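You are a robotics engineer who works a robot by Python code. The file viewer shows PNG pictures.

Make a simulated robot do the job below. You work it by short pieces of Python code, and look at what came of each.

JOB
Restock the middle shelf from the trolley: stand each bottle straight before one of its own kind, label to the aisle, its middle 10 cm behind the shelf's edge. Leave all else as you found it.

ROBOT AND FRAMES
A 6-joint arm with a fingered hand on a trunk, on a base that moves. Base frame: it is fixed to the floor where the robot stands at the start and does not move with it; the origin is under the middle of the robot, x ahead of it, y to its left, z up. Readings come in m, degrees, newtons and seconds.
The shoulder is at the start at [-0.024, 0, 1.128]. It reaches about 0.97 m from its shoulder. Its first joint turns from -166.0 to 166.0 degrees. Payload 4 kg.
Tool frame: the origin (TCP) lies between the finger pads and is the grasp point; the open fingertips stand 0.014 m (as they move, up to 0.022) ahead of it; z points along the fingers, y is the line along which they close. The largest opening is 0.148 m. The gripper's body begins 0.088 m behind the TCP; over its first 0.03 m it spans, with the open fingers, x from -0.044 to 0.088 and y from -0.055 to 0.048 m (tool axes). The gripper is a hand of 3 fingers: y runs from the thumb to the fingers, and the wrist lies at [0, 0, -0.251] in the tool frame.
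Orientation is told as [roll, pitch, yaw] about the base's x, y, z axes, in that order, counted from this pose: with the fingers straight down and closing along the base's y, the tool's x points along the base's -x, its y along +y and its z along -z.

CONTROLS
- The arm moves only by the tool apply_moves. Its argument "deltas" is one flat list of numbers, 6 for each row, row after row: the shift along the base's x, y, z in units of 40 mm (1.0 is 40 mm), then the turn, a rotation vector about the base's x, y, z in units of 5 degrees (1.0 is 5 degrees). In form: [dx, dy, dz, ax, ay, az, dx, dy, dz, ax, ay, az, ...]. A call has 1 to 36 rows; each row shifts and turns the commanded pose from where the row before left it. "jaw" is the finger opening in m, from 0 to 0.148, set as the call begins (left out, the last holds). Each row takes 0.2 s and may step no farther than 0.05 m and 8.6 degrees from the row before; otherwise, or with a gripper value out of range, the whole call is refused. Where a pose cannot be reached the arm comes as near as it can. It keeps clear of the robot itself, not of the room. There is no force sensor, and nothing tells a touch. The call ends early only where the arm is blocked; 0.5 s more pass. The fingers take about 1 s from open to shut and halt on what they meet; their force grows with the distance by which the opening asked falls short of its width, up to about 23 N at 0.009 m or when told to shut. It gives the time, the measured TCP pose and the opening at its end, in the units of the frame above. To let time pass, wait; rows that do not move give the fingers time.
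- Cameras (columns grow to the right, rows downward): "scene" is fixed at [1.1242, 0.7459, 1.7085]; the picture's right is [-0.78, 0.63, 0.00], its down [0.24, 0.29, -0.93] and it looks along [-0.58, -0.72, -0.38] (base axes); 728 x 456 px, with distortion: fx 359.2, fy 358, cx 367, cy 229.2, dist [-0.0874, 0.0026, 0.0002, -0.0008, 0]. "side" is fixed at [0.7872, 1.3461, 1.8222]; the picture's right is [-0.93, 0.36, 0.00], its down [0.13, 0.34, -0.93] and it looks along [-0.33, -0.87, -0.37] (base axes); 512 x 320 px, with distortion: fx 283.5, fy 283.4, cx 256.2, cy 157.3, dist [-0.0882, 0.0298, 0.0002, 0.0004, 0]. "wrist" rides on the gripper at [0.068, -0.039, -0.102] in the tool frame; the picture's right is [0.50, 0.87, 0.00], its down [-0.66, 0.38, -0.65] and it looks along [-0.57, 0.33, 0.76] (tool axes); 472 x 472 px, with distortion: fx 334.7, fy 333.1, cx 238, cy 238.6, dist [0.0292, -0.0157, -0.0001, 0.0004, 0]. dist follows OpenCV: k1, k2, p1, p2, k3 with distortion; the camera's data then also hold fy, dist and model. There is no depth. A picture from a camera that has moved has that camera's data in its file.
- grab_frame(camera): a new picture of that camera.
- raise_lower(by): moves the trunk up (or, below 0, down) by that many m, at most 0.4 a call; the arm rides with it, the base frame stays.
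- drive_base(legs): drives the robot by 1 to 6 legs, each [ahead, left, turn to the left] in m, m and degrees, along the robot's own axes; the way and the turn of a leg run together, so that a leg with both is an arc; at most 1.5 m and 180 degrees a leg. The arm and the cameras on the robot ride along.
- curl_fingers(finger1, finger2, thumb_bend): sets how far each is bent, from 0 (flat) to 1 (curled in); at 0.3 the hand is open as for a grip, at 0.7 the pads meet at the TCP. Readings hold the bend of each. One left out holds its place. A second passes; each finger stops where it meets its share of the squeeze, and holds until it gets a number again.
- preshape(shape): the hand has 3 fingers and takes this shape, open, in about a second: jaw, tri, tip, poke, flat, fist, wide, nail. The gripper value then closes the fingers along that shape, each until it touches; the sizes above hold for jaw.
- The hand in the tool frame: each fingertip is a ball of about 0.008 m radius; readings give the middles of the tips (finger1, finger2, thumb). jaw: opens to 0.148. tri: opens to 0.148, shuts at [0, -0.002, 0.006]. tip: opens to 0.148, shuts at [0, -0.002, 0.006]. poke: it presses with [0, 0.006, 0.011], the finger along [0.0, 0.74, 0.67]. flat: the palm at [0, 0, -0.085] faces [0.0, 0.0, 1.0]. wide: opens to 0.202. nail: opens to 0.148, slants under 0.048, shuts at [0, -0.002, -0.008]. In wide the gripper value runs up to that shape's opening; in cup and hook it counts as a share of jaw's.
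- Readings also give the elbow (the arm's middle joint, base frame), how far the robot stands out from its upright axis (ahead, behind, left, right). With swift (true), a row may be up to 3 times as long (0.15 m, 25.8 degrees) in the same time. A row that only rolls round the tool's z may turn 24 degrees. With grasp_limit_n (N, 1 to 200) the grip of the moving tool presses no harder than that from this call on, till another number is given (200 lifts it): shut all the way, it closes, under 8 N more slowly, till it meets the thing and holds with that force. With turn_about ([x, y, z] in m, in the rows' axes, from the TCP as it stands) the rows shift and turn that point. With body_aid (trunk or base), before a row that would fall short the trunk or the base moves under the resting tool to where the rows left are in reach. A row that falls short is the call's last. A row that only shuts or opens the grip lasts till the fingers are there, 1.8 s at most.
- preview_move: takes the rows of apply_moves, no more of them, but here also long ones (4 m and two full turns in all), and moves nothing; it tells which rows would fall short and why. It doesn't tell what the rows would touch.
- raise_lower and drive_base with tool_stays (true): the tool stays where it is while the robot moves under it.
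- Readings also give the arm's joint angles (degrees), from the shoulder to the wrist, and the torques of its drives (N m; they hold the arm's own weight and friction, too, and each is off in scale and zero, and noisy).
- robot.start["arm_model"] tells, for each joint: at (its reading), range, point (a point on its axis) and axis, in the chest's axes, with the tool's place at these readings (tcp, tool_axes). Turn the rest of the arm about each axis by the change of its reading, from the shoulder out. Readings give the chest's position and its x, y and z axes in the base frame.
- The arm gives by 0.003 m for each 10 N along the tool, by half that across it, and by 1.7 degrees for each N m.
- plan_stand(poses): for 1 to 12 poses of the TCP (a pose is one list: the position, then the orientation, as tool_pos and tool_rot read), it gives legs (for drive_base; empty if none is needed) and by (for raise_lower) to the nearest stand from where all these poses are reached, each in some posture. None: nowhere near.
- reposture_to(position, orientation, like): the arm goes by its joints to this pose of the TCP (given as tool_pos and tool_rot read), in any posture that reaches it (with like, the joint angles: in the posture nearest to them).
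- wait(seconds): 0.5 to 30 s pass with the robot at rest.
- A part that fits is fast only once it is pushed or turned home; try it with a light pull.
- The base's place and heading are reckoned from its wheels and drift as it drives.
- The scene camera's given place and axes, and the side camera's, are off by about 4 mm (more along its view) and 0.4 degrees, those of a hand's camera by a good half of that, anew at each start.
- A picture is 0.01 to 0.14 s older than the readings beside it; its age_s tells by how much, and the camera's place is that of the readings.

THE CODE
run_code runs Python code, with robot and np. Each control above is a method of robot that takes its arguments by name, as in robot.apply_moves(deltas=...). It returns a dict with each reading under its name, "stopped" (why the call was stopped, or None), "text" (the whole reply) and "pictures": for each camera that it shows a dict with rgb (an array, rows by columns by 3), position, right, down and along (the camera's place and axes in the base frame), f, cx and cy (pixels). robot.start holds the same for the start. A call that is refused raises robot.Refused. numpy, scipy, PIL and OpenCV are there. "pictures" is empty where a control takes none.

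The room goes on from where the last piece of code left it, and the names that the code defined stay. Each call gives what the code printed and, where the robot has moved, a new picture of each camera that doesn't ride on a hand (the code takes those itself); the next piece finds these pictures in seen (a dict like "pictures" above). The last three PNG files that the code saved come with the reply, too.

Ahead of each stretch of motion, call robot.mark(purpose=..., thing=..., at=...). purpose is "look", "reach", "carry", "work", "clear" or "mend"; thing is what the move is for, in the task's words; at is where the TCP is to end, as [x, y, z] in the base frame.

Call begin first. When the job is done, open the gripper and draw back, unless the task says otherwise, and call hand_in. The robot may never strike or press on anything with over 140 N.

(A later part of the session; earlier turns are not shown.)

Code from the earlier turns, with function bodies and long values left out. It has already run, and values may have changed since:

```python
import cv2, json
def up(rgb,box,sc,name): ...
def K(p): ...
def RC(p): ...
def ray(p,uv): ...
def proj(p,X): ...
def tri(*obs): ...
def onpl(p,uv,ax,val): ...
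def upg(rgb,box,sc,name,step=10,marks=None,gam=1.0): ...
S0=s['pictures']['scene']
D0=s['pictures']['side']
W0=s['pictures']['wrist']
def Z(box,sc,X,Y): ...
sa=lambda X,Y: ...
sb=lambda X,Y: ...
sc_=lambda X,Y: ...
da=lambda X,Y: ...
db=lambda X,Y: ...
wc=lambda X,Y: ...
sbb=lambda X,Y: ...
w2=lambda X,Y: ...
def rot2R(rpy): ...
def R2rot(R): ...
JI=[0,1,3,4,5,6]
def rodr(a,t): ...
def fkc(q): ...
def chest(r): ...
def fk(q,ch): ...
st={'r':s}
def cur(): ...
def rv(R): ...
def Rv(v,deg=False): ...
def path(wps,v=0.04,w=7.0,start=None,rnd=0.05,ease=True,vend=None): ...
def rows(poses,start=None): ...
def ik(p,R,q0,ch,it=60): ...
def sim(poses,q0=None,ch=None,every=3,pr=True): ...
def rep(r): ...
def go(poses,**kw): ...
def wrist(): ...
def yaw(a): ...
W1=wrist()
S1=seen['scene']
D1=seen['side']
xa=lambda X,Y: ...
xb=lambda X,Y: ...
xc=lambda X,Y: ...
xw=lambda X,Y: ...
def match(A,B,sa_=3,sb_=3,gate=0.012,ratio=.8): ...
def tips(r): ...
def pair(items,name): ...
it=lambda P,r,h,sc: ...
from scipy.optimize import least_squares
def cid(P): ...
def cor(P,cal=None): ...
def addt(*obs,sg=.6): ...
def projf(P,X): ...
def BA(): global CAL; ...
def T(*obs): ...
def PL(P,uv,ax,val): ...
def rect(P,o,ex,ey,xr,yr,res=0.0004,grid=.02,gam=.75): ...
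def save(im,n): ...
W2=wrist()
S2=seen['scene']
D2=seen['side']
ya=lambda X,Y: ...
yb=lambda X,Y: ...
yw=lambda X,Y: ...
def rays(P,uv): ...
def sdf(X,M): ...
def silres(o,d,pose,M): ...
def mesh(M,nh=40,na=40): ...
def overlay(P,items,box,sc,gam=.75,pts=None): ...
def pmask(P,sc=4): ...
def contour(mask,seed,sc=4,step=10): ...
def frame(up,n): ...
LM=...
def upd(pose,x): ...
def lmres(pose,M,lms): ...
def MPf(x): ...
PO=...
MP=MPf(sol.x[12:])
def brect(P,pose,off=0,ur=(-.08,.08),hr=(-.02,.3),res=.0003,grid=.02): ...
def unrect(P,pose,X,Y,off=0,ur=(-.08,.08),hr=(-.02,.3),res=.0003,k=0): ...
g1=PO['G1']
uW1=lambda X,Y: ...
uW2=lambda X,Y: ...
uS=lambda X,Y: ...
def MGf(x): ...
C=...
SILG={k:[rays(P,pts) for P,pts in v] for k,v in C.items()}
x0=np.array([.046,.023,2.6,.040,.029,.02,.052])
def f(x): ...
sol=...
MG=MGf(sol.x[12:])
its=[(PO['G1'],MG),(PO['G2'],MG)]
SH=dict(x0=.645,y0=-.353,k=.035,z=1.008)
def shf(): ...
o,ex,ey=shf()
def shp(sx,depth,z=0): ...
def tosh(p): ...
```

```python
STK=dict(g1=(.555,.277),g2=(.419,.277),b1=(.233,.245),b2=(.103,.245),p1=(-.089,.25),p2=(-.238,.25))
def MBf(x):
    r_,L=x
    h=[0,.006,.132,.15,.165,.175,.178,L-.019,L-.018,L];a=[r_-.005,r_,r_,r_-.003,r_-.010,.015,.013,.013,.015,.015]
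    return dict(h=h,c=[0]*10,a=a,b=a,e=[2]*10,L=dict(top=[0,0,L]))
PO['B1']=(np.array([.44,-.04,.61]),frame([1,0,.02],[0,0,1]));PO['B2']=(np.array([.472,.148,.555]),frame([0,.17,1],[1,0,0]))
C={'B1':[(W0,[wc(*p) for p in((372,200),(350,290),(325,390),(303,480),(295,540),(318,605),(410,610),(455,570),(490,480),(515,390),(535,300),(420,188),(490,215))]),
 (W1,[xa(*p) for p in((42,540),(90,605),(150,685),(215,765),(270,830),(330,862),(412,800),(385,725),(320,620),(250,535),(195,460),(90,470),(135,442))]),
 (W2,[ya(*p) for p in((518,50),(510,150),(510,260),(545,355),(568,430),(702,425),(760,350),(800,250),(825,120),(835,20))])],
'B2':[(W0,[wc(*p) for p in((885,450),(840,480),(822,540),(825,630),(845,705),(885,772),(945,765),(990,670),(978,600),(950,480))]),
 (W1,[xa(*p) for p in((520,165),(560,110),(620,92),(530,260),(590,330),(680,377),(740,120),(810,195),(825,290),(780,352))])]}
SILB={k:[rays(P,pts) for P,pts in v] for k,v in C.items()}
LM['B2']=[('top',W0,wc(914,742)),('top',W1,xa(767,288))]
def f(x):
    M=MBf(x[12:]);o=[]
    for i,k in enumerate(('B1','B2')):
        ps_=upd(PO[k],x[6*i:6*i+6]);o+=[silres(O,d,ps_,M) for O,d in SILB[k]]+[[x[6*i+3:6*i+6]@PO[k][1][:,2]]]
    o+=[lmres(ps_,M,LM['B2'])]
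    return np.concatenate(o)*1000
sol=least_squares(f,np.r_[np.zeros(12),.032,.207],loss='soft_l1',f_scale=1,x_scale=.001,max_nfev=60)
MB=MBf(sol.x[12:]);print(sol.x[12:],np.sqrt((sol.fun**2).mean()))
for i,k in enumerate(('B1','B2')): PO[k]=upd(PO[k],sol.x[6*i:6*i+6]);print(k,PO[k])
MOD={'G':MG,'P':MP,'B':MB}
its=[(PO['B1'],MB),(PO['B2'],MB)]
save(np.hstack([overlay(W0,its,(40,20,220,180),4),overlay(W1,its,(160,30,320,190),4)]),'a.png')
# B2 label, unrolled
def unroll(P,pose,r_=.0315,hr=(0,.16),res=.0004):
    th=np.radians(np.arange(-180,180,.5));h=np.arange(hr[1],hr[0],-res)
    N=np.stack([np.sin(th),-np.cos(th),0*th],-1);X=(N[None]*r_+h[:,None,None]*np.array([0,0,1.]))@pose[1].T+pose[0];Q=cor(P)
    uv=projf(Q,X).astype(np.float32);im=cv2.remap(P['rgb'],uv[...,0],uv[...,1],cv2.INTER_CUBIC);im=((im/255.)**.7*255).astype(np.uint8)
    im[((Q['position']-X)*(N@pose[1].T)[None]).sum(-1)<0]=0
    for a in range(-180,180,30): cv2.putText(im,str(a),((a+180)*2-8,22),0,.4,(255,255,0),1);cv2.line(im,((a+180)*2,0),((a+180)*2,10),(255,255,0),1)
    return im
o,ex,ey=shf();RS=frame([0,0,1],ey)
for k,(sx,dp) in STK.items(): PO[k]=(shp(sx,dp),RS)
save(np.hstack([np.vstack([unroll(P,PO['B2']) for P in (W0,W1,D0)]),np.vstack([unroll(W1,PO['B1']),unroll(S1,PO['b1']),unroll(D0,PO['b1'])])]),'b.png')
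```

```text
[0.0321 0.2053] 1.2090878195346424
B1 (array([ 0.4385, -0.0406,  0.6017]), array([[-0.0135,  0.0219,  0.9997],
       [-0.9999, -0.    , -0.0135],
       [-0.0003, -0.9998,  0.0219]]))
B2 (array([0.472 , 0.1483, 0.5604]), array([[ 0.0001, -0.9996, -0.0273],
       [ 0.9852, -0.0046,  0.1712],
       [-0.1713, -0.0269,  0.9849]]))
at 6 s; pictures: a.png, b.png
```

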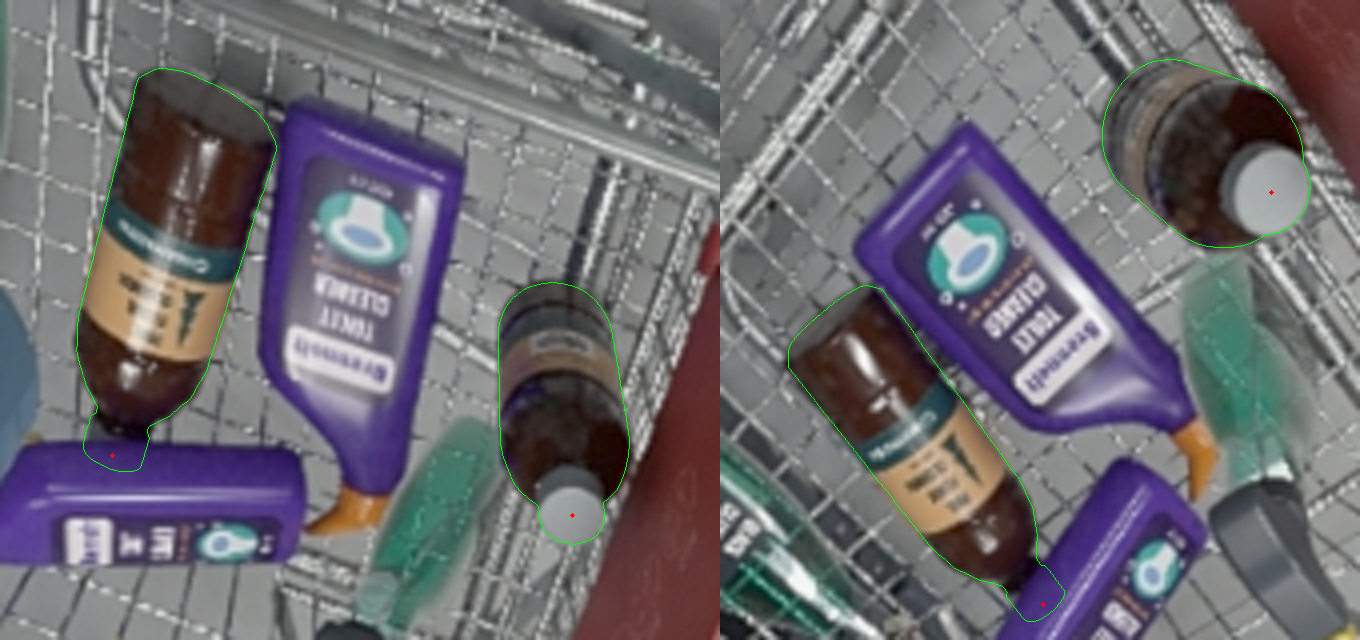

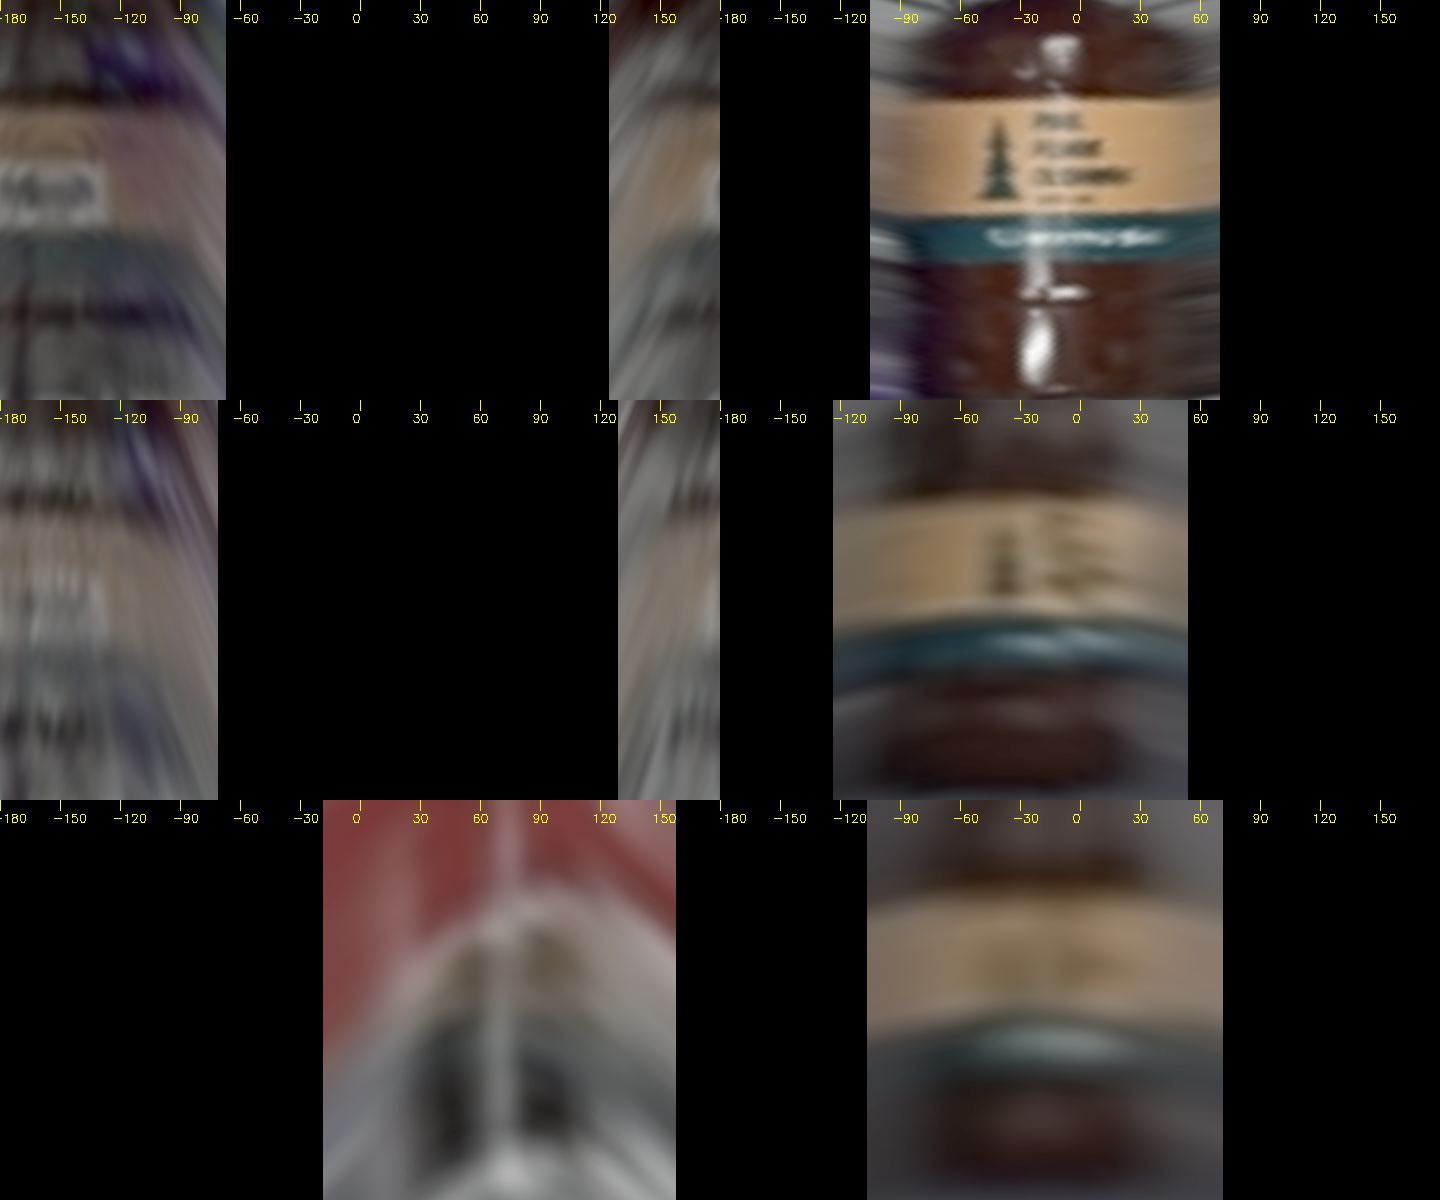

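```python
TC=np.array([.49,.2825,0]);TS=np.array([-.11,.994,0]);TU=np.array([.994,.11,0])
def pln(n,p): n=np.array(n,float);n/=np.linalg.norm(n);return n,np.array(p,float)
far=pln([-1,.015,.086],[.705,0,.575])
mir=lambda v:v-2*(v@TU)*TU
near=(mir(far[0]),TC+mir(far[1]-TC))
rear=pln(-TS+[0,0,.256],TC+TS*-.071+[0,0,.687]);front=pln(TS+[0,0,.49],TC+TS*-.51+[0,0,.6]);flo=pln([-.012,.11,1],[.53,0,.572])
WALL=dict(far=far,near=near,rear=rear,front=front,floor=flo)
def seg(X,a,b):
    a=np.array(a);b=np.array(b);t=np.clip((X-a)@(b-a)/((b-a)@(b-a)),0,1);return np.linalg.norm(X-a-t[:,None]*(b-a),axis=1)
def box(X,lo,hi):
    q=np.maximum(np.array(lo)-X,X-np.array(hi));return np.linalg.norm(np.maximum(q,0),axis=1)+np.minimum(q.max(1),0)
OFF=[np.eye(3),np.zeros(3)]   # odometry frame -> room frame
def env(X,skip=()):
    d={};D={k:(X-p)@n for k,(n,p) in WALL.items()};above=(X[:,2]-(.964+.208*((X-TC)@TS)+.005))*.98
    for k in WALL:
        out=np.max([-D[j] for j in WALL if j!=k]+[above],0);d[k]=np.hypot(np.maximum(out,0),D[k])*np.where((out<0)&(D[k]<0)&(D[k]>-.03),-1,1)-.002
    d['handle']=np.minimum(seg(X,[.2,.341,1.035],[.765,.405,1.035])-.028,np.minimum(seg(X,[.222,.344,1.035],[.245,.23,.95]),seg(X,[.743,.403,1.035],[.742,.28,.95]))-.015)
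    o,ex,ey=shf();Y=np.c_[(X-o)@ex,(X-o)@ey,X[:,2]];z=SH['z']
    d['shelf']=box(Y,[-.41,-.45,z-.045],[1.9,0,z]);d['upper']=np.minimum(box(Y,[-.41,-.45,z+.385],[1.9,0,z+.4]),box(Y,[-.41,-.015,z+.355],[1.9,0,z+.4]))
    d['tag']=np.min([box(Y,[a,-.003,b],[a+.135,.004,b+.1]) for a,b in((.446,z+.295),(-.236,z+.295),(.426,z-.106),(.034,z-.106),(-.275,z-.106))],0)
    d['post']=np.minimum(box(Y,[.695,-.05,0],[.81,.005,2]),box(Y,[-.42,-.05,0],[-.355,.005,2]))
    for k,(p,R) in PO.items():
        if k not in skip and k[:2]!='Gs':
            Xl=(X-p)@R;M=MOD[k[0].upper()];dd=sdf(Xl,M);ex_=np.maximum(np.maximum(-Xl[:,2],Xl[:,2]-M['h'][-1]),0)
            Xc=Xl.copy();Xc[:,2]=np.clip(Xl[:,2],1e-4,M['h'][-1]-1e-4);dr=sdf(Xc,M);d[k]=np.where(ex_>0,np.hypot(np.maximum(dr,0),ex_),dd)
    return d
FA=np.radians([30,150,-90])
def fingerpts(r_):
    k=.082-r_;zt=.006+.008*np.sin(np.pi*np.clip(k/.074,0,1))
    J=np.array([[.032,-.085],[.068-.55*k,-.04+.2*k*(1-k/.2)],[.079-.82*k,zt-.017],[r_,zt]])
    return np.vstack([np.linspace(J[0],J[1],6)[:-1],np.linspace(J[1],J[2],4)[:-1],np.linspace(J[2],J[3],3)])
def handpts(rr):
    rr=np.broadcast_to(rr,3);P=[];nm=[]
    for i in range(3):
        for a,z in fingerpts(rr[i]): P.append([a*np.cos(FA[i]),a*np.sin(FA[i]),z,.009]);nm.append('f%d'%i)
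    for t in np.radians(np.arange(0,360,30)):
        P+=[[.036*np.cos(t),.036*np.sin(t),-.1,.014],[.028*np.cos(t),.028*np.sin(t),-.128,.015]];nm+=['palm']*2
    P+=[[.068,-.039,-.102,.02],[.05,-.029,-.105,.018],[0,0,-.1,.015]];nm+=['cam']*2+['palm']
    for z in(-.16,-.19,-.22):P.append([0,0,z,.04]);nm.append('flange')
    return np.array(P),nm
def armpts(q,ch):
    p,R,pts,axs=fkc(q);pts=ch[0]+pts@ch[1].T;axs=axs@ch[1].T;P=[];nm=[]
    for t in(-.015,.015):P.append([*(pts[4]+axs[4]*t),.05]);nm.append('wrist')
    for t in np.linspace(0,.85,7):P.append([*(pts[3]*(1-t)+pts[4]*t),.048]);nm.append('fore')
    for t in(-.025,.025):P.append([*(pts[2]+axs[2]*t),.062]);nm.append('elbow')
    for t in np.linspace(0,1,8):P.append([*(pts[1]*(1-t)+pts[2]*t),.06]);nm.append('upper')
    return np.array(P),nm
def check(poses,rr,held=None,skip=(),q0=None,ch=None,thr=.02,pr=True):
    """held=(name,(p,R) in tool frame)"""
    ch=ch or chest(st['r']);qs=sim(poses,q0,ch,pr=False);H,hn=handpts(rr);best={}
    if held: V=mesh(MOD[held[0][0].upper()],20,16).reshape(-1,3)@held[1][1].T+held[1][0];skip=tuple(skip)+(held[0],)
    worst=0
    for i,((p,R),q) in enumerate(zip(poses,qs)):
        worst=max(worst,np.linalg.norm(fk(q,ch)[0]-p))
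        A,an=armpts(q,ch);X=np.vstack([H[:,:3]@R.T+p,A[:,:3]]);rad=np.r_[H[:,3],A[:,3]];nm=hn+an
        if held: X=np.vstack([X,V@R.T+p]);rad=np.r_[rad,np.zeros(len(V))];nm=nm+['held']*len(V)
        nm=np.array(nm);X=X@OFF[0].T+OFF[1]
        for k,d in env(X,skip).items():
            d=d-rad
            for n_ in set(nm[d<thr]):
                m=d[nm==n_].min()
                if m<best.get((n_,k),(9,))[0]:best[(n_,k)]=(m,i)
    if pr:
        Q=np.array(qs)[:,JI];print(len(poses),'rows; ik err %.4f'%worst,'max dq',np.abs(np.diff(Q,axis=0)).max(0).round(0) if len(Q)>1 else '','end q',Q[-1].round(0),'min',Q.min(0).round(0),'max',Q.max(0).round(0))
        print('  '+'; '.join('%s-%s %.0fmm@%d'%(a,b,m*1000,i) for (a,b),(m,i) in sorted(best.items(),key=lambda x:x[1][0])))
    return qs,best
def comp(A,B): return A[0]+A[1]@B[0],A[1]@B[1]
def inv(A): return -A[1].T@A[0],A[1].T
# tool in the bottle frame: z into the label (+y), x down, y to the bottle's left
GB=np.array([[0,0,-1],[-1,0,0],[0,1,0.]]).T
def grasp(u,n,h,incl=0,yw=0,roll=0): return np.array([u,-n,h]),Rv([0,0,yw],True)@Rv([-incl,0,0],True)@GB@Rv([0,0,roll],True)
g=grasp(-.018,.006,.1,4);Tg=comp(PO['G1'],g);print(Tg[0],R2rot(Tg[1]),np.linalg.det(GB))
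pre=(Tg[0]-Tg[1][:,2]*.13,Tg[1])
ps=path([pre]);_=check(ps,.082);ps2=path([Tg],start=pre,v=.025);_=check(ps2,.082,q0=_[0][-1])
held=('G1',inv(g))
for dyaw,dx,dy in((0,0,0),(-5,-.005,0),(-8,-.008,.003),(-10,-.008,.006)):
    R1=Rv([0,0,dyaw],True)@Tg[1];a=(Tg[0]+[dx,dy-.006,.012],R1);b=(a[0]+[-.015,0,.12],R1)
    print(dyaw);_=check(path([a,b],start=Tg,v=.005,rnd=.008,ease=False)[1:],.06,held,q0=sim(ps+ps2,pr=False)[-1])
save(rect(W1,TC+TS*-.51+[0,0,.6],TU,np.array([0,0,1])-TS*.49,(-.2,.2),(-.03,.26),.0005),'a.png')
save(rect(S0,TC+TS*-.51+[0,0,.6],TU,np.array([0,0,1])-TS*.49,(-.2,.2),(-.03,.26),.0005),'b.png')
```

```text
[ 0.5088 -0.1415  0.6179] [-9.156   4.713  11.4041] 1.0
7 rows; ik err 0.0000 max dq [1. 3. 2. 4. 4. 5.] end q [  8.  55.  88. -17.  33. -95.] min [  2.  40.  82. -17.  33. -95.] max [  8.  55.  88.  -1.  51. -74.]
  
7 rows; ik err 0.0000 max dq [0. 3. 2. 1. 1. 0.] end q [ 10.  72.  77. -20.  27. -93.] min [  8.  56.  77. -20.  27. -95.] max [ 10.  72.  87. -17.  32. -93.]
  f1-B1 4mm@5; f2-front 4mm@6; f1-floor 6mm@6; f0-G1 7mm@6; f2-G1 14mm@6; f0-floor 16mm@6; f2-floor 17mm@6
0
26 rows; ik err 0.0000 max dq [0. 1. 1. 0. 0. 0.] end q [ 11.  53.  92. -18.  30. -97.] min [ 10.  53.  77. -20.  27. -97.] max [ 11.  70.  92. -18.  30. -94.]
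  held-P2 -5mm@7; held-floor 8mm@0; f1-floor 10mm@0; held-far 17mm@0; f0-floor 18mm@0; f2-floor 19mm@0; f2-front 19mm@0
-5
27 rows; ik err 0.0000 max dq [0. 1. 1. 0. 0. 1.] end q [ 11.  53.  92. -17.  31. -93.] min [ 10.  53.  78. -19.  28. -93.] max [ 11.  70.  92. -17.  31. -90.]
  held-floor 7mm@0; held-P2 7mm@15; f1-floor 9mm@0; f0-floor 17mm@0; f2-floor 18mm@0; f2-front 19mm@0
-8
27 rows; ik err 0.0000 max dq [0. 1. 1. 0. 0. 2.] end q [ 11.  52.  93. -17.  31. -90.] min [ 10.  52.  78. -19.  28. -90.] max [ 11.  70.  93. -17.  31. -87.]
  held-floor 7mm@0; f1-floor 9mm@0; held-P2 13mm@15; f0-floor 17mm@0; f2-floor 18mm@0
-10
27 rows; ik err 0.0000 max dq [0. 1. 1. 1. 0. 2.] end q [ 11.  52.  92. -17.  32. -88.] min [ 10.  52.  78. -19.  28. -88.] max [ 11.  70.  92. -17.  32. -86.]
  held-floor 7mm@0; f1-floor 9mm@0; held-P2 13mm@16; f0-floor 18mm@0; f2-floor 18mm@0; held-near 20mm@26
at 6 s; pictures: a.png, b.png
```

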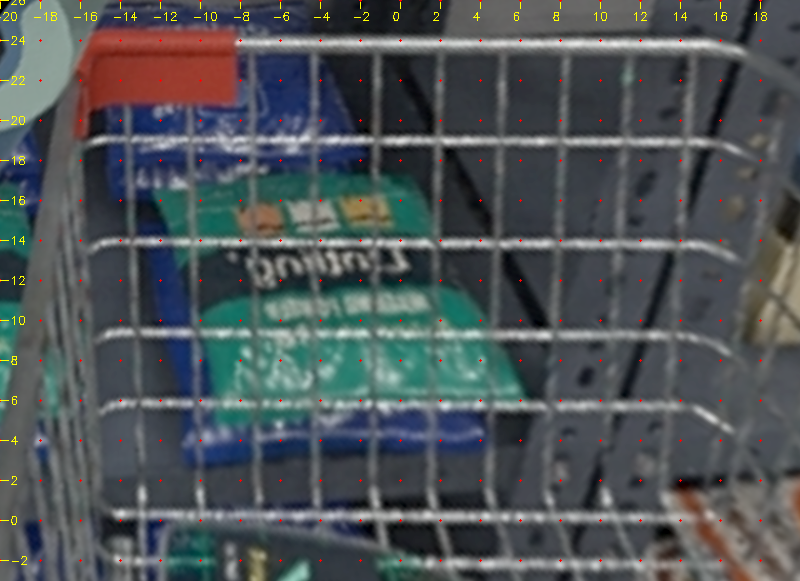

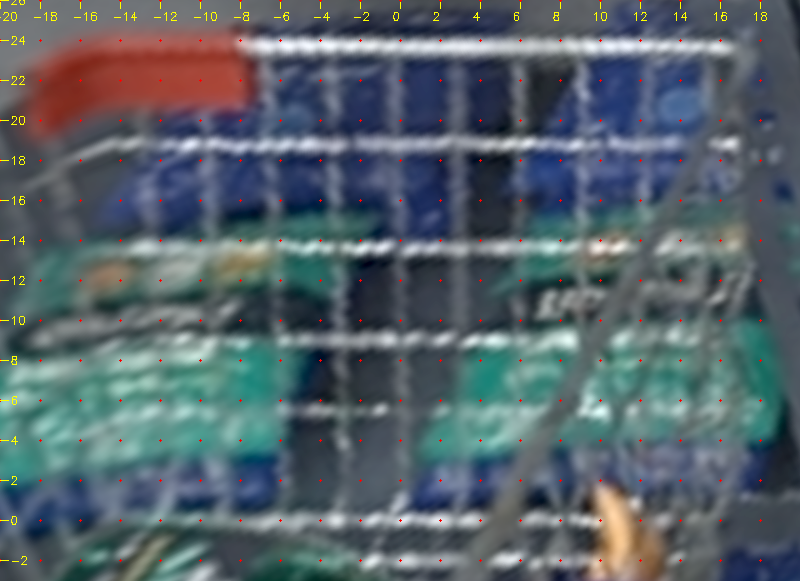

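```python
WALL['front']=front=pln(TS+[0,0,.49],TC+TS*-.52+[0,0,.6])
g=grasp(-.0175,.0075,.102,2.5);Tg=comp(PO['G1'],g)
pre=(Tg[0]-Tg[1][:,2]*.11,Tg[1])
ps=path([pre]);_=check(ps,.082)
robot.mark(purpose='reach',thing='glass cleaner spray bottle lying in the trolley',at=Tg[0].tolist())
r3=go(ps);W3=wrist()
def live(names): return [(PO[k],MOD[k[0].upper()]) for k in names]
def tipsat(T_,rr):
    H,n=handpts(rr);return np.array([H[i,:3] for i in (10,21,32)])@T_[1].T+T_[0]
save(overlay(W3,live(['G1','P2','B1','P1']),(0,0,472,472),2.5,pts=tipsat(Tg,.082)),'a.png')
```

```text
8 rows; ik err 0.0000 max dq [1. 3. 2. 3. 4. 4.] end q [  8.  56.  88. -18.  29. -94.] min [  2.  39.  82. -18.  29. -94.] max [  8.  56.  89.  -0.  51. -73.]
  
{'stopped': None, 'clock': 7.5, 'tool_pos': [0.5146, -0.1245, 0.7263], 'tool_rot': [-9.3, 3.1, 11.7], 'finger_gap': 0.1479, 'bend': [0.3, 0.3, 0.3], 'joint angles': [8.4, 56.1, 0.0, 88.4, -18.1, 29.1, -94.3]}
err [ 0.0013 -0.0015 -0.0016] [-0.13 -0.16  0.07]
at 8 s; pictures: scene, side, a.png
```

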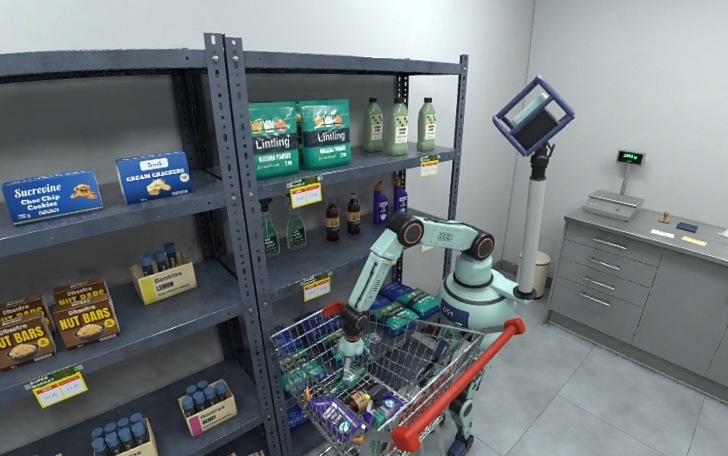

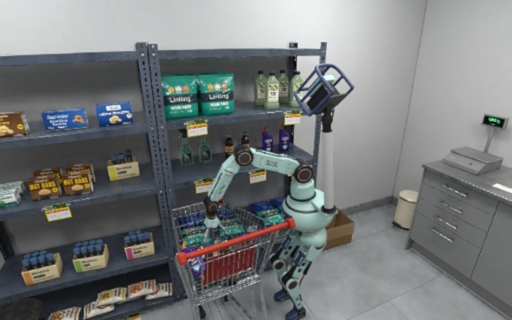

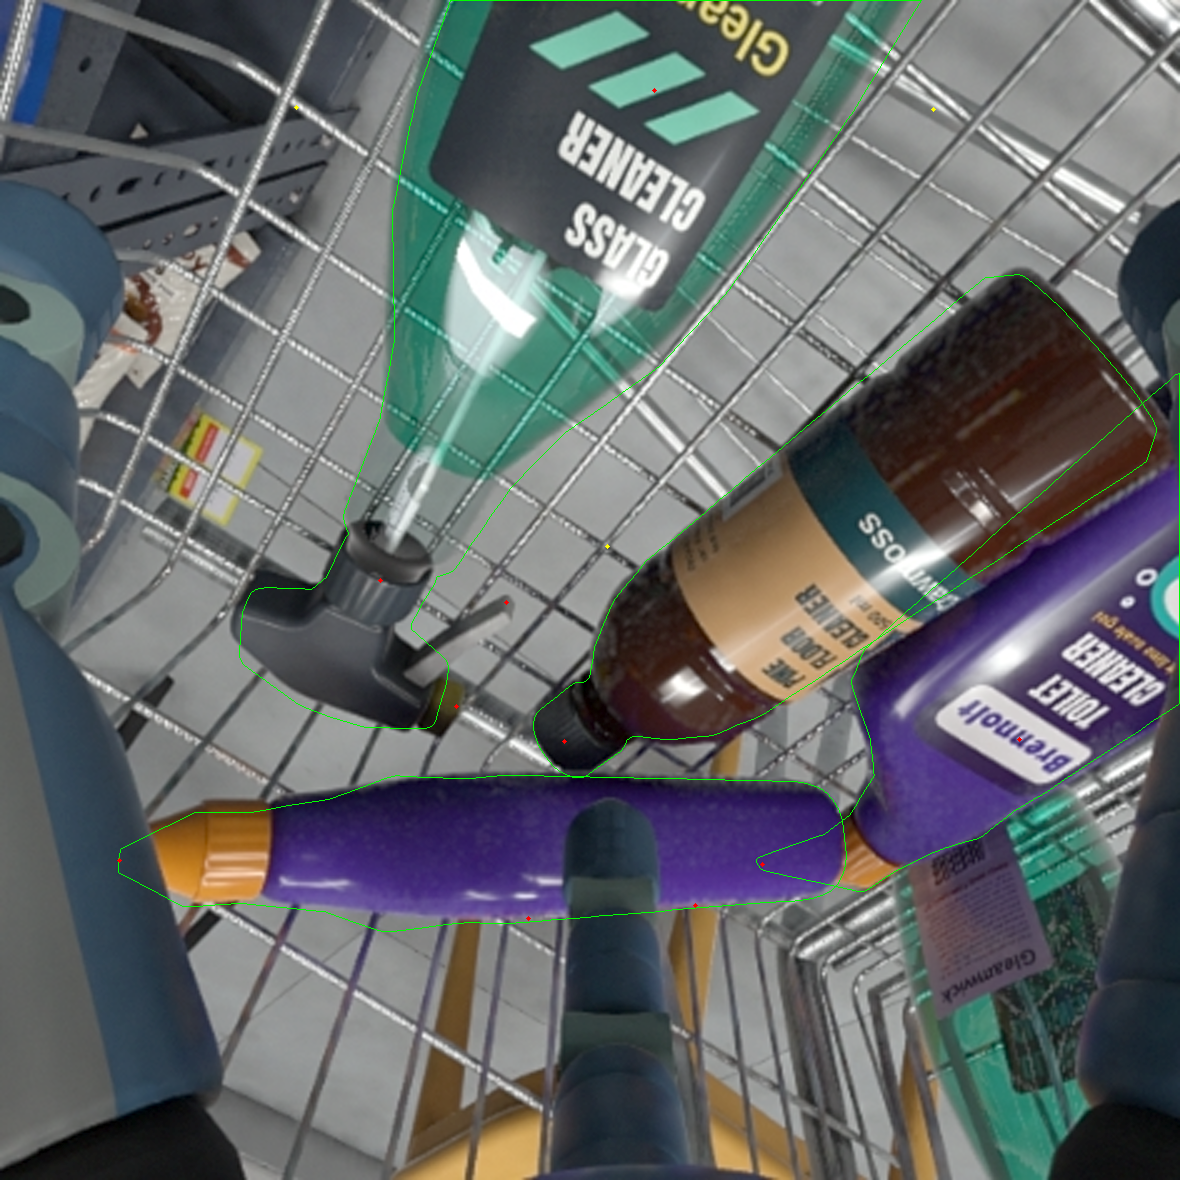

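```python
save(unroll(W3,PO['B1']),'b.png')
ps=path([Tg],v=.025);_=check(ps,.082)
r=go(ps)
r=rep(robot.apply_moves(deltas=[0]*6,jaw=0.0));print(r['fingertips'])
W4=wrist();save(overlay(W4,live(['G1','P2','B1']),(0,0,472,472),2.5),'a.png')
```

```text
6 rows; ik err 0.0000 max dq [0. 3. 2. 1. 1. 0.] end q [ 10.  71.  78. -20.  25. -93.] min [  9.  58.  78. -20.  25. -94.] max [ 10.  71.  87. -19.  28. -93.]
  f1-B1 5mm@4; f0-G1 7mm@5; f1-floor 10mm@5; f2-front 14mm@5; f2-G1 15mm@5; f0-floor 16mm@5; f2-floor 19mm@5
{'stopped': None, 'clock': 9.1, 'tool_pos': [0.5103, -0.1415, 0.621], 'tool_rot': [-9.3, 3.1, 11.6], 'finger_gap': 0.1479, 'bend': [0.3, 0.3, 0.3], 'joint angles': [9.9, 70.5, 0.0, 78.5, -20.9, 24.5, -92.5]}
err [-0.0005 -0.0001  0.0016] [-0.13 -0.16 -0.03]
{'stopped': None, 'clock': 11.4, 'tool_pos': [0.5104, -0.1415, 0.6214], 'tool_rot': [-9.3, 3.1, 11.6], 'finger_gap': 0.1111, 'bend': [0.39, 0.43, 0.38], 'joint angles': [9.9, 70.5, 0.0, 78.6, -20.9, 24.5, -92.4]}
[[0.0562, 0.0327, 0.0059], [-0.0486, 0.0286, 0.0061], [-0.0004, -0.0693, 0.0061]]
at 11 s; pictures: scene, side, b.png, a.png
```

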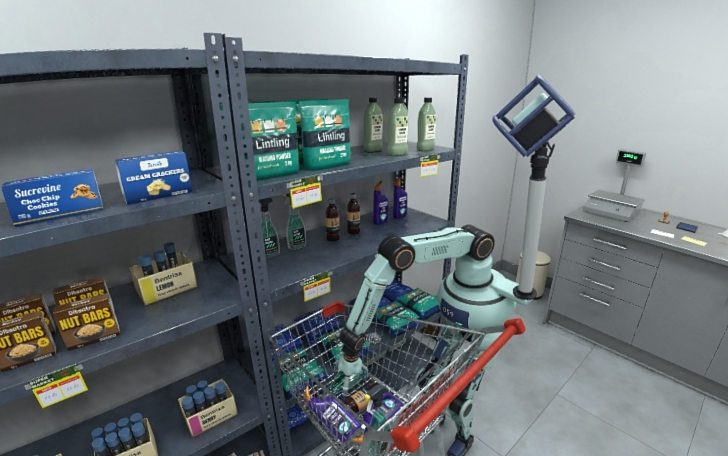

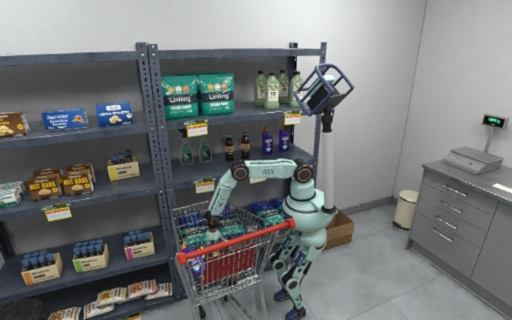

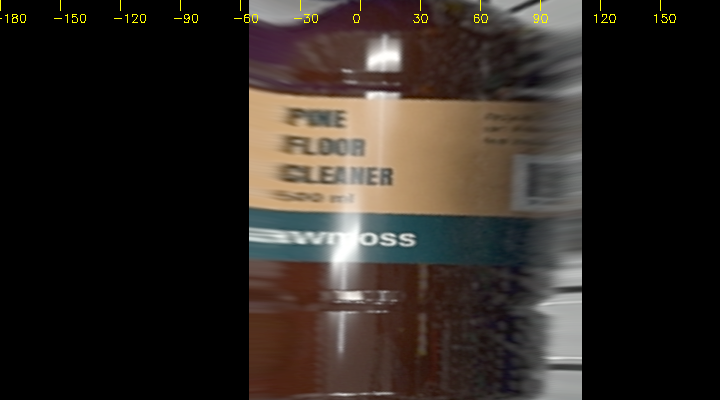

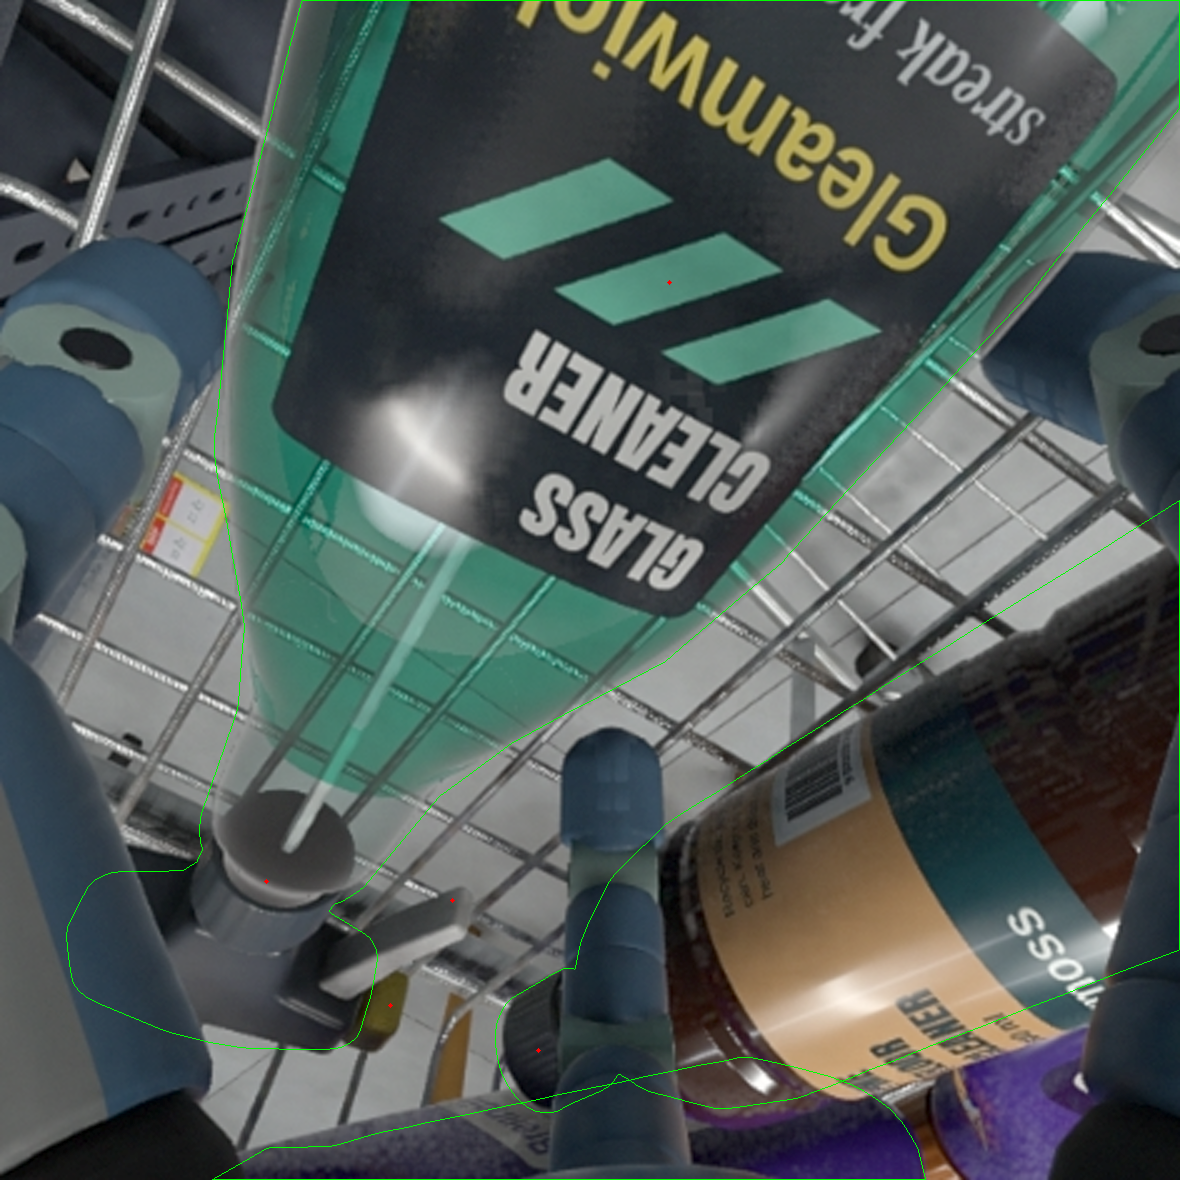

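```python
r=rep(robot.curl_fingers(finger1=.7,finger2=.7,thumb_bend=.7));print(r['text'])
W5=wrist();save(overlay(W5,live(['G1','P2','B1']),(0,0,472,472),2.5),'a.png')
```

```text
{'stopped': None, 'clock': 14.2, 'tool_pos': [0.5104, -0.1415, 0.6232], 'tool_rot': [-9.5, 3.0, 11.6], 'finger_gap': 0.0909, 'bend': [0.43, 0.56, 0.5], 'joint angles': [9.8, 70.2, 0.0, 78.7, -21.3, 24.5, -91.9]}
clock: 14.2
tool_pos: [0.5104, -0.1415, 0.6232]
tool_rot: [-9.5, 3.0, 11.6]
finger_gap: 0.0909
shape: fingers
bend: [0.43, 0.56, 0.5]
fingertips: [[0.049, 0.0297, 0.0094], [-0.0256, 0.021, 0.0088], [-0.0001, -0.0628, 0.0092]]
joint angles: [9.8, 70.2, 0.0, 78.7, -21.3, 24.5, -91.9]
joint torques: [0.96, -20.74, -0.35, -2.97, -0.16, -0.05, 0.09]
elbow: [0.3455, -0.0624, 1.1705]
trunk travel left (down, up): [-0.277, 0.04]
robot x, y, heading: [-0.0008, -0.0033, 0.0]
stands out: [0.566, 0.277, 0.336, 0.26]
chest position: [-0.0533, 0.0004, 1.1328]
chest axes: [[0.9916, 0.0, -0.1294], [0.0, 1.0, -0.0002], [0.1294, 0.0002, 0.9916]]
at 14 s; pictures: scene, side, a.png
```

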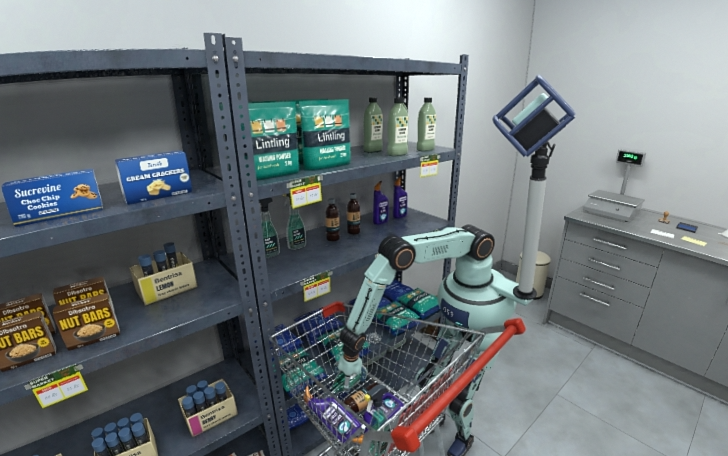

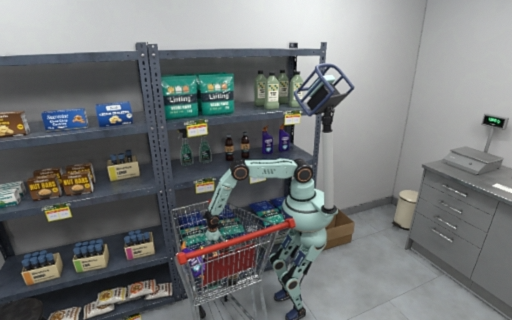

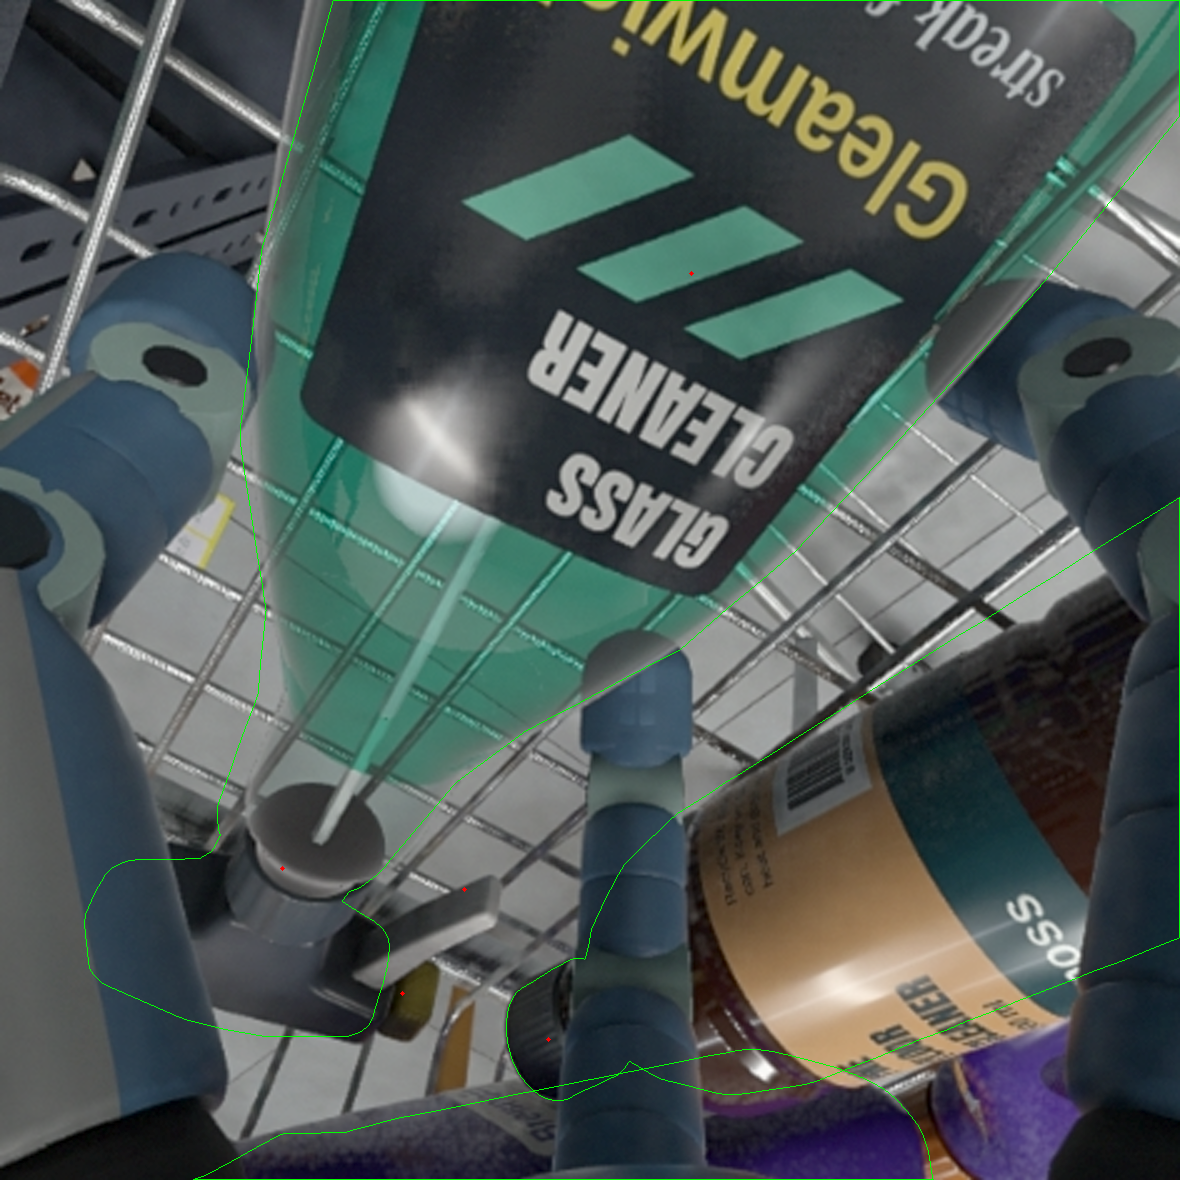

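```python
def fingerpts(r_):
    k=.082-r_;zt=.007
    J=np.array([[.032,-.085],[.068-.55*k,-.04+.1*k],[.079-.82*k,zt-.017],[r_,zt]])
    return np.vstack([np.linspace(J[0],J[1],6)[:-1],np.linspace(J[1],J[2],4)[:-1],np.linspace(J[2],J[3],3)])
def backp(P,uv,pose,M):
    O,d=ray(cor(P),uv);t=np.linspace(.02,1.2,12000);X=(O+t[:,None]*d-pose[0])@pose[1];i=np.argmax(sdf(X,M)<0);return X[i]
zw=lambda X,Y:Z((0,0),2.5,X,Y)
# label marks of the spray, taken from the picture above it
f3=dict(s1a=(531,47),s1b=(615,13),s1c=(649,33),s1d=(561,69),s2a=(589,86),s2b=(667,53),s2c=(704,74),s2d=(621,108),s3a=(645,124),s3b=(725,92),s3c=(758,112),s3d=(677,144),tl=(661,308),tr=(432,172))
f4=dict(s1a=(441,219),s1b=(608,158),s1c=(672,201),s1d=(502,260),s2a=(556,291),s2b=(724,233),s2c=(783,272),s2d=(614,325),s3a=(664,354),s3b=(830,299),s3c=(881,331),s3d=(717,385),tl=(678,613),tr=(276,420))
f5=dict(s1a=(464,202),s1b=(629,135),s1c=(694,175),s1d=(526,240),s2a=(579,269),s2b=(746,206),s2c=(804,242),s2d=(638,302),s3a=(686,329),s3b=(852,269),s3c=(903,299),s3d=(740,359),tl=(704,592),tr=(303,408))
for k,v in f3.items(): MG['L'][k]=backp(W3,zw(*v),PO['G1'],MG)
print({k:MG['L'][k].round(4).tolist() for k in f3})
def fitpose(pose,M,lms=(),sil=(),w=1.0,pri=(.01,.1),pr=True):
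    SL=[rays(P,pts)+(wt,) for P,pts,wt in sil]
    def f(x):
        q=upd(pose,x);o=[x[:3]/pri[0]*.001,x[3:]*10/pri[1]*.001]+[silres(O,d,q,M)*wt for O,d,wt in SL]
        if len(lms):o.append(lmres(q,M,lms)*w)
        return np.concatenate(o)*1000
    so=least_squares(f,np.zeros(6),loss='soft_l1',f_scale=1,x_scale=.001,max_nfev=50)
    if pr:print('shift',so.x[:3].round(4),'turn',np.degrees(so.x[3:]*10).round(1),'rms %.2f'%np.sqrt((so.fun[6:]**2).mean()))
    return upd(pose,so.x)
p5=fitpose(PO['G1'],MG,[(k,W5,zw(*v)) for k,v in f5.items()]+[('trig',W5,zw(492,885)),('collar',W5,zw(300,875))],w=2)
held=('G1',comp(inv(cur()),p5));print(inv(held[1]))
T0=cur();R1=Rv([0,0,-11],True)@T0[1];a=(T0[0]+[-.008,-.003,.014],R1);b=(a[0]+[-.012,.01,.14],R1)
_=check(path([a,b],v=.005,rnd=.008,ease=False)[1:],.06,held)
ps=path([a,b],v=.03,w=5,rnd=.008);_=check(ps,.06,held)
robot.mark(purpose='carry',thing='glass cleaner spray bottle',at=shp(.555,.1,.1).tolist())
r=go(ps);print(r['fingertips'])
W6=wrist();save(overlay(W6,[(comp(cur(),held[1]),MG)]+live(['P2','B1']),(0,0,472,472),2.5),'a.png')
```

```text
{'s1a': [0.0246, -0.0215, 0.0634], 's1b': [0.0133, -0.0236, 0.0504], 's1c': [0.006, -0.024, 0.0498], 's1d': [0.0178, -0.023, 0.0635], 's2a': [0.0117, -0.0237, 0.0631], 's2b': [0.0013, -0.0241, 0.0507], 's2c': [-0.007, -0.024, 0.05], 's2d': [0.0042, -0.024, 0.0631], 's3a': [-0.0015, -0.0241, 0.0631], 's3b': [-0.0125, -0.0237, 0.0504], 's3c': [-0.0206, -0.0225, 0.05], 's3d': [-0.0092, -0.0239, 0.0629], 'tl': [-0.0258, -0.0204, 0.094], 'tr': [0.0328, -0.0168, 0.0948]}
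shift [-0.0008 -0.0011  0.0012] turn [-1.8 -0.   1.5] rms 0.87
(array([-0.0149, -0.0109,  0.1029]), array([[-0.0263, -0.9993, -0.0265],
       [-0.0379, -0.0255,  0.999 ],
       [-0.9989,  0.0272, -0.0372]]))
31 rows; ik err 0.0000 max dq [0. 1. 1. 1. 1. 2.] end q [ 10.  49.  95. -17.  32. -86.] min [ 10.  49.  80. -20.  26. -87.] max [ 10.  69.  95. -17.  32. -84.]
  held-floor 8mm@0; held-P2 11mm@15
9 rows; ik err 0.0000 max dq [0. 4. 3. 1. 1. 3.] end q [ 10.  49.  95. -17.  32. -86.] min [ 10.  49.  79. -21.  25. -90.] max [ 10.  70.  95. -17.  32. -84.]
  held-floor 2mm@0; held-P2 15mm@4; f1-floor 16mm@0; held-far 20mm@0
{'stopped': None, 'clock': 16.4, 'tool_pos': [0.4871, -0.1355, 0.7757], 'tool_rot': [-9.4, 3.1, 0.7], 'finger_gap': 0.0748, 'bend': [0.46, 0.59, 0.54], 'joint angles': [10.0, 48.7, 0.0, 94.9, -16.3, 31.3, -86.8]}
err [-0.0033 -0.001  -0.0015] [0.1  0.1  0.09]
[[0.0451, 0.0243, 0.01], [-0.0235, 0.0132, 0.0078], [0.0, -0.0528, 0.0117]]
at 16 s; pictures: scene, side, a.png
```

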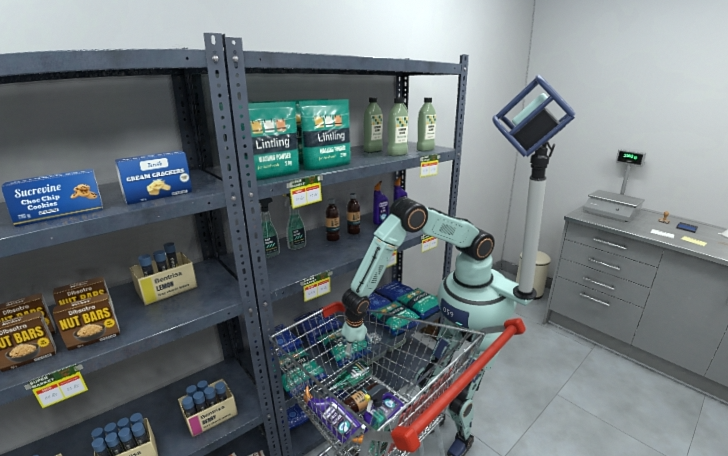

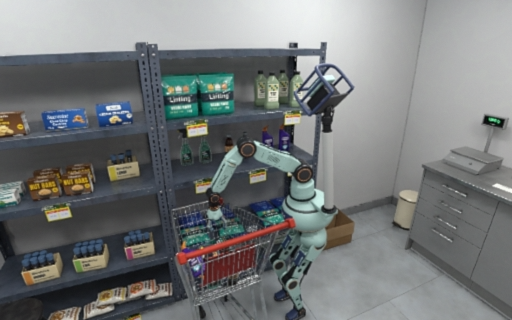

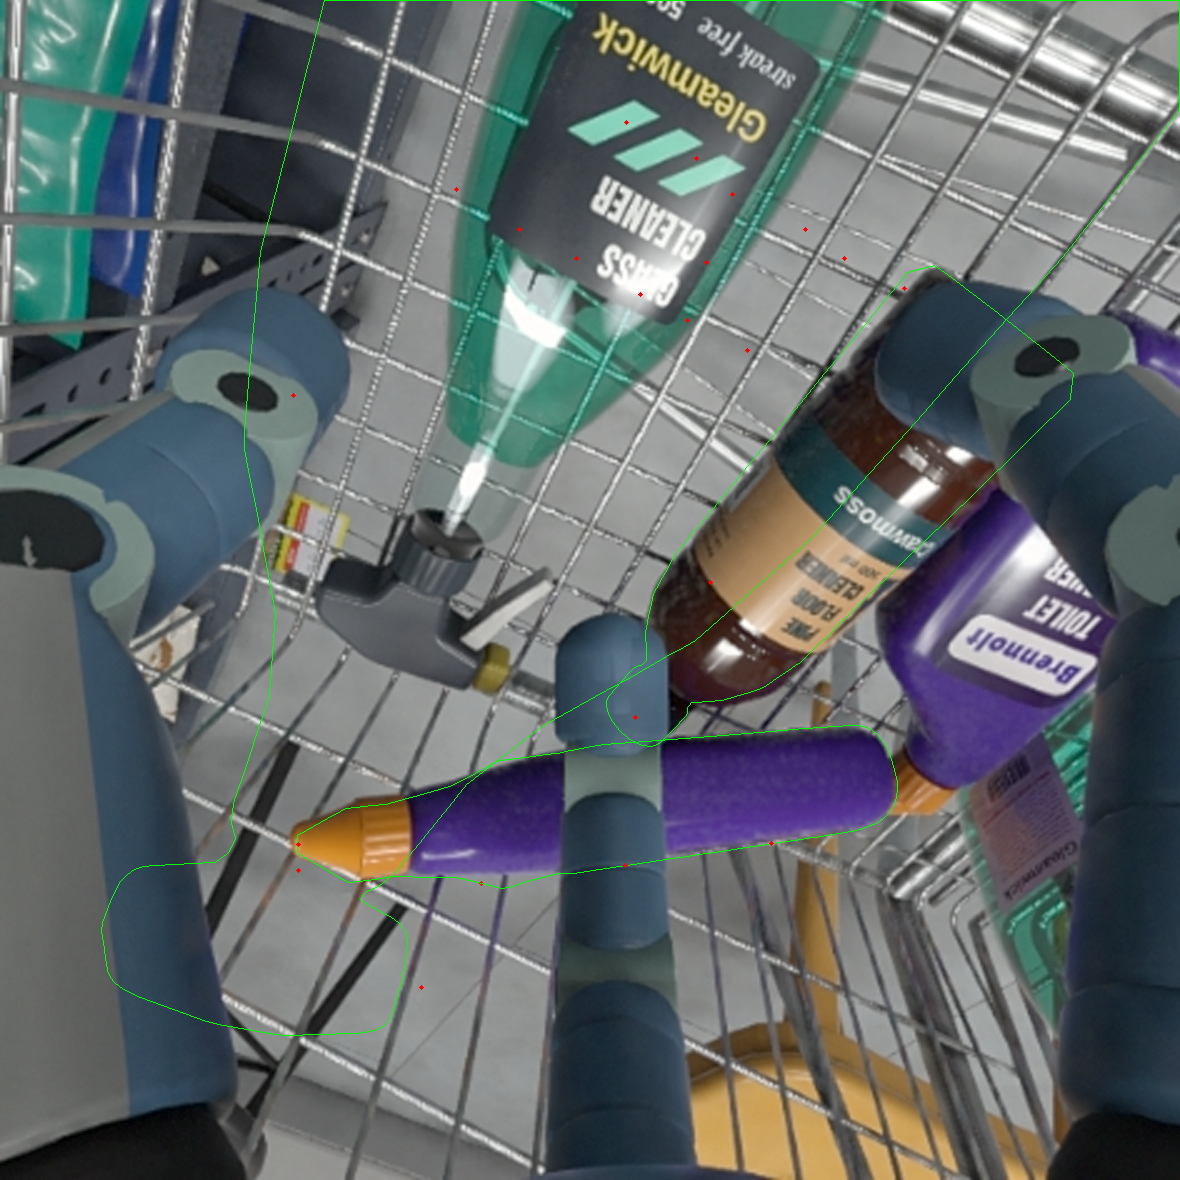

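```python
S6=seen['scene']
f6=dict(s1a=(568,130),s1b=(633,100),s1c=(658,116),s1d=(591,146),s2a=(614,157),s2b=(681,130),s2c=(703,146),s2d=(637,172),s3a=(660,183),s3b=(725,160),s3c=(745,173),s3d=(681,197),tl=(672,322),tr=(490,232))
MG['L']['noz']=[-.046,0,.262]
p6=fitpose(PO['G1'],MG,[(k,W6,zw(*v)) for k,v in f6.items()]+[('trig',W6,zw(545,575)),('collar',W6,zw(440,555)),('noz',W6,zw(497,670))],[(W6,[zw(*p) for p in((478,60),(455,200),(447,320),(445,420),(415,500),(520,510),(560,455),(660,370),(760,230),(850,80))],1)],w=1);print(p6)
PO['G1']=p6
save(np.hstack([overlay(W6,live(['G1']),(100,0,400,330),3),overlay(S6,live(['G1']),(310,346,390,445),10)]),'a.png')
ims=[]
for dz in(-.006,0,.006):
    A=[rect(P,[.53,0,.572+dz],[1,0,.012],[0,1,-.11],(-.1,.09),(-.24,-.06),.0004,gam=.9) for P in(W3,W6,W1)]
    ims.append(np.dstack([cv2.cvtColor(a,cv2.COLOR_RGB2GRAY) for a in A]))
save(np.hstack(ims),'b.png')
```

```text
shift [-0.0177  0.0144 -0.0019] turn [-7.  -2.7 -8.3] rms 1.23
(array([ 0.3972, -0.1663,  0.6143]), array([[ 0.0579,  0.0345,  0.9977],
       [-0.9573, -0.2818,  0.0653],
       [ 0.2834, -0.9589,  0.0167]]))
at 16 s; pictures: a.png, b.png
```

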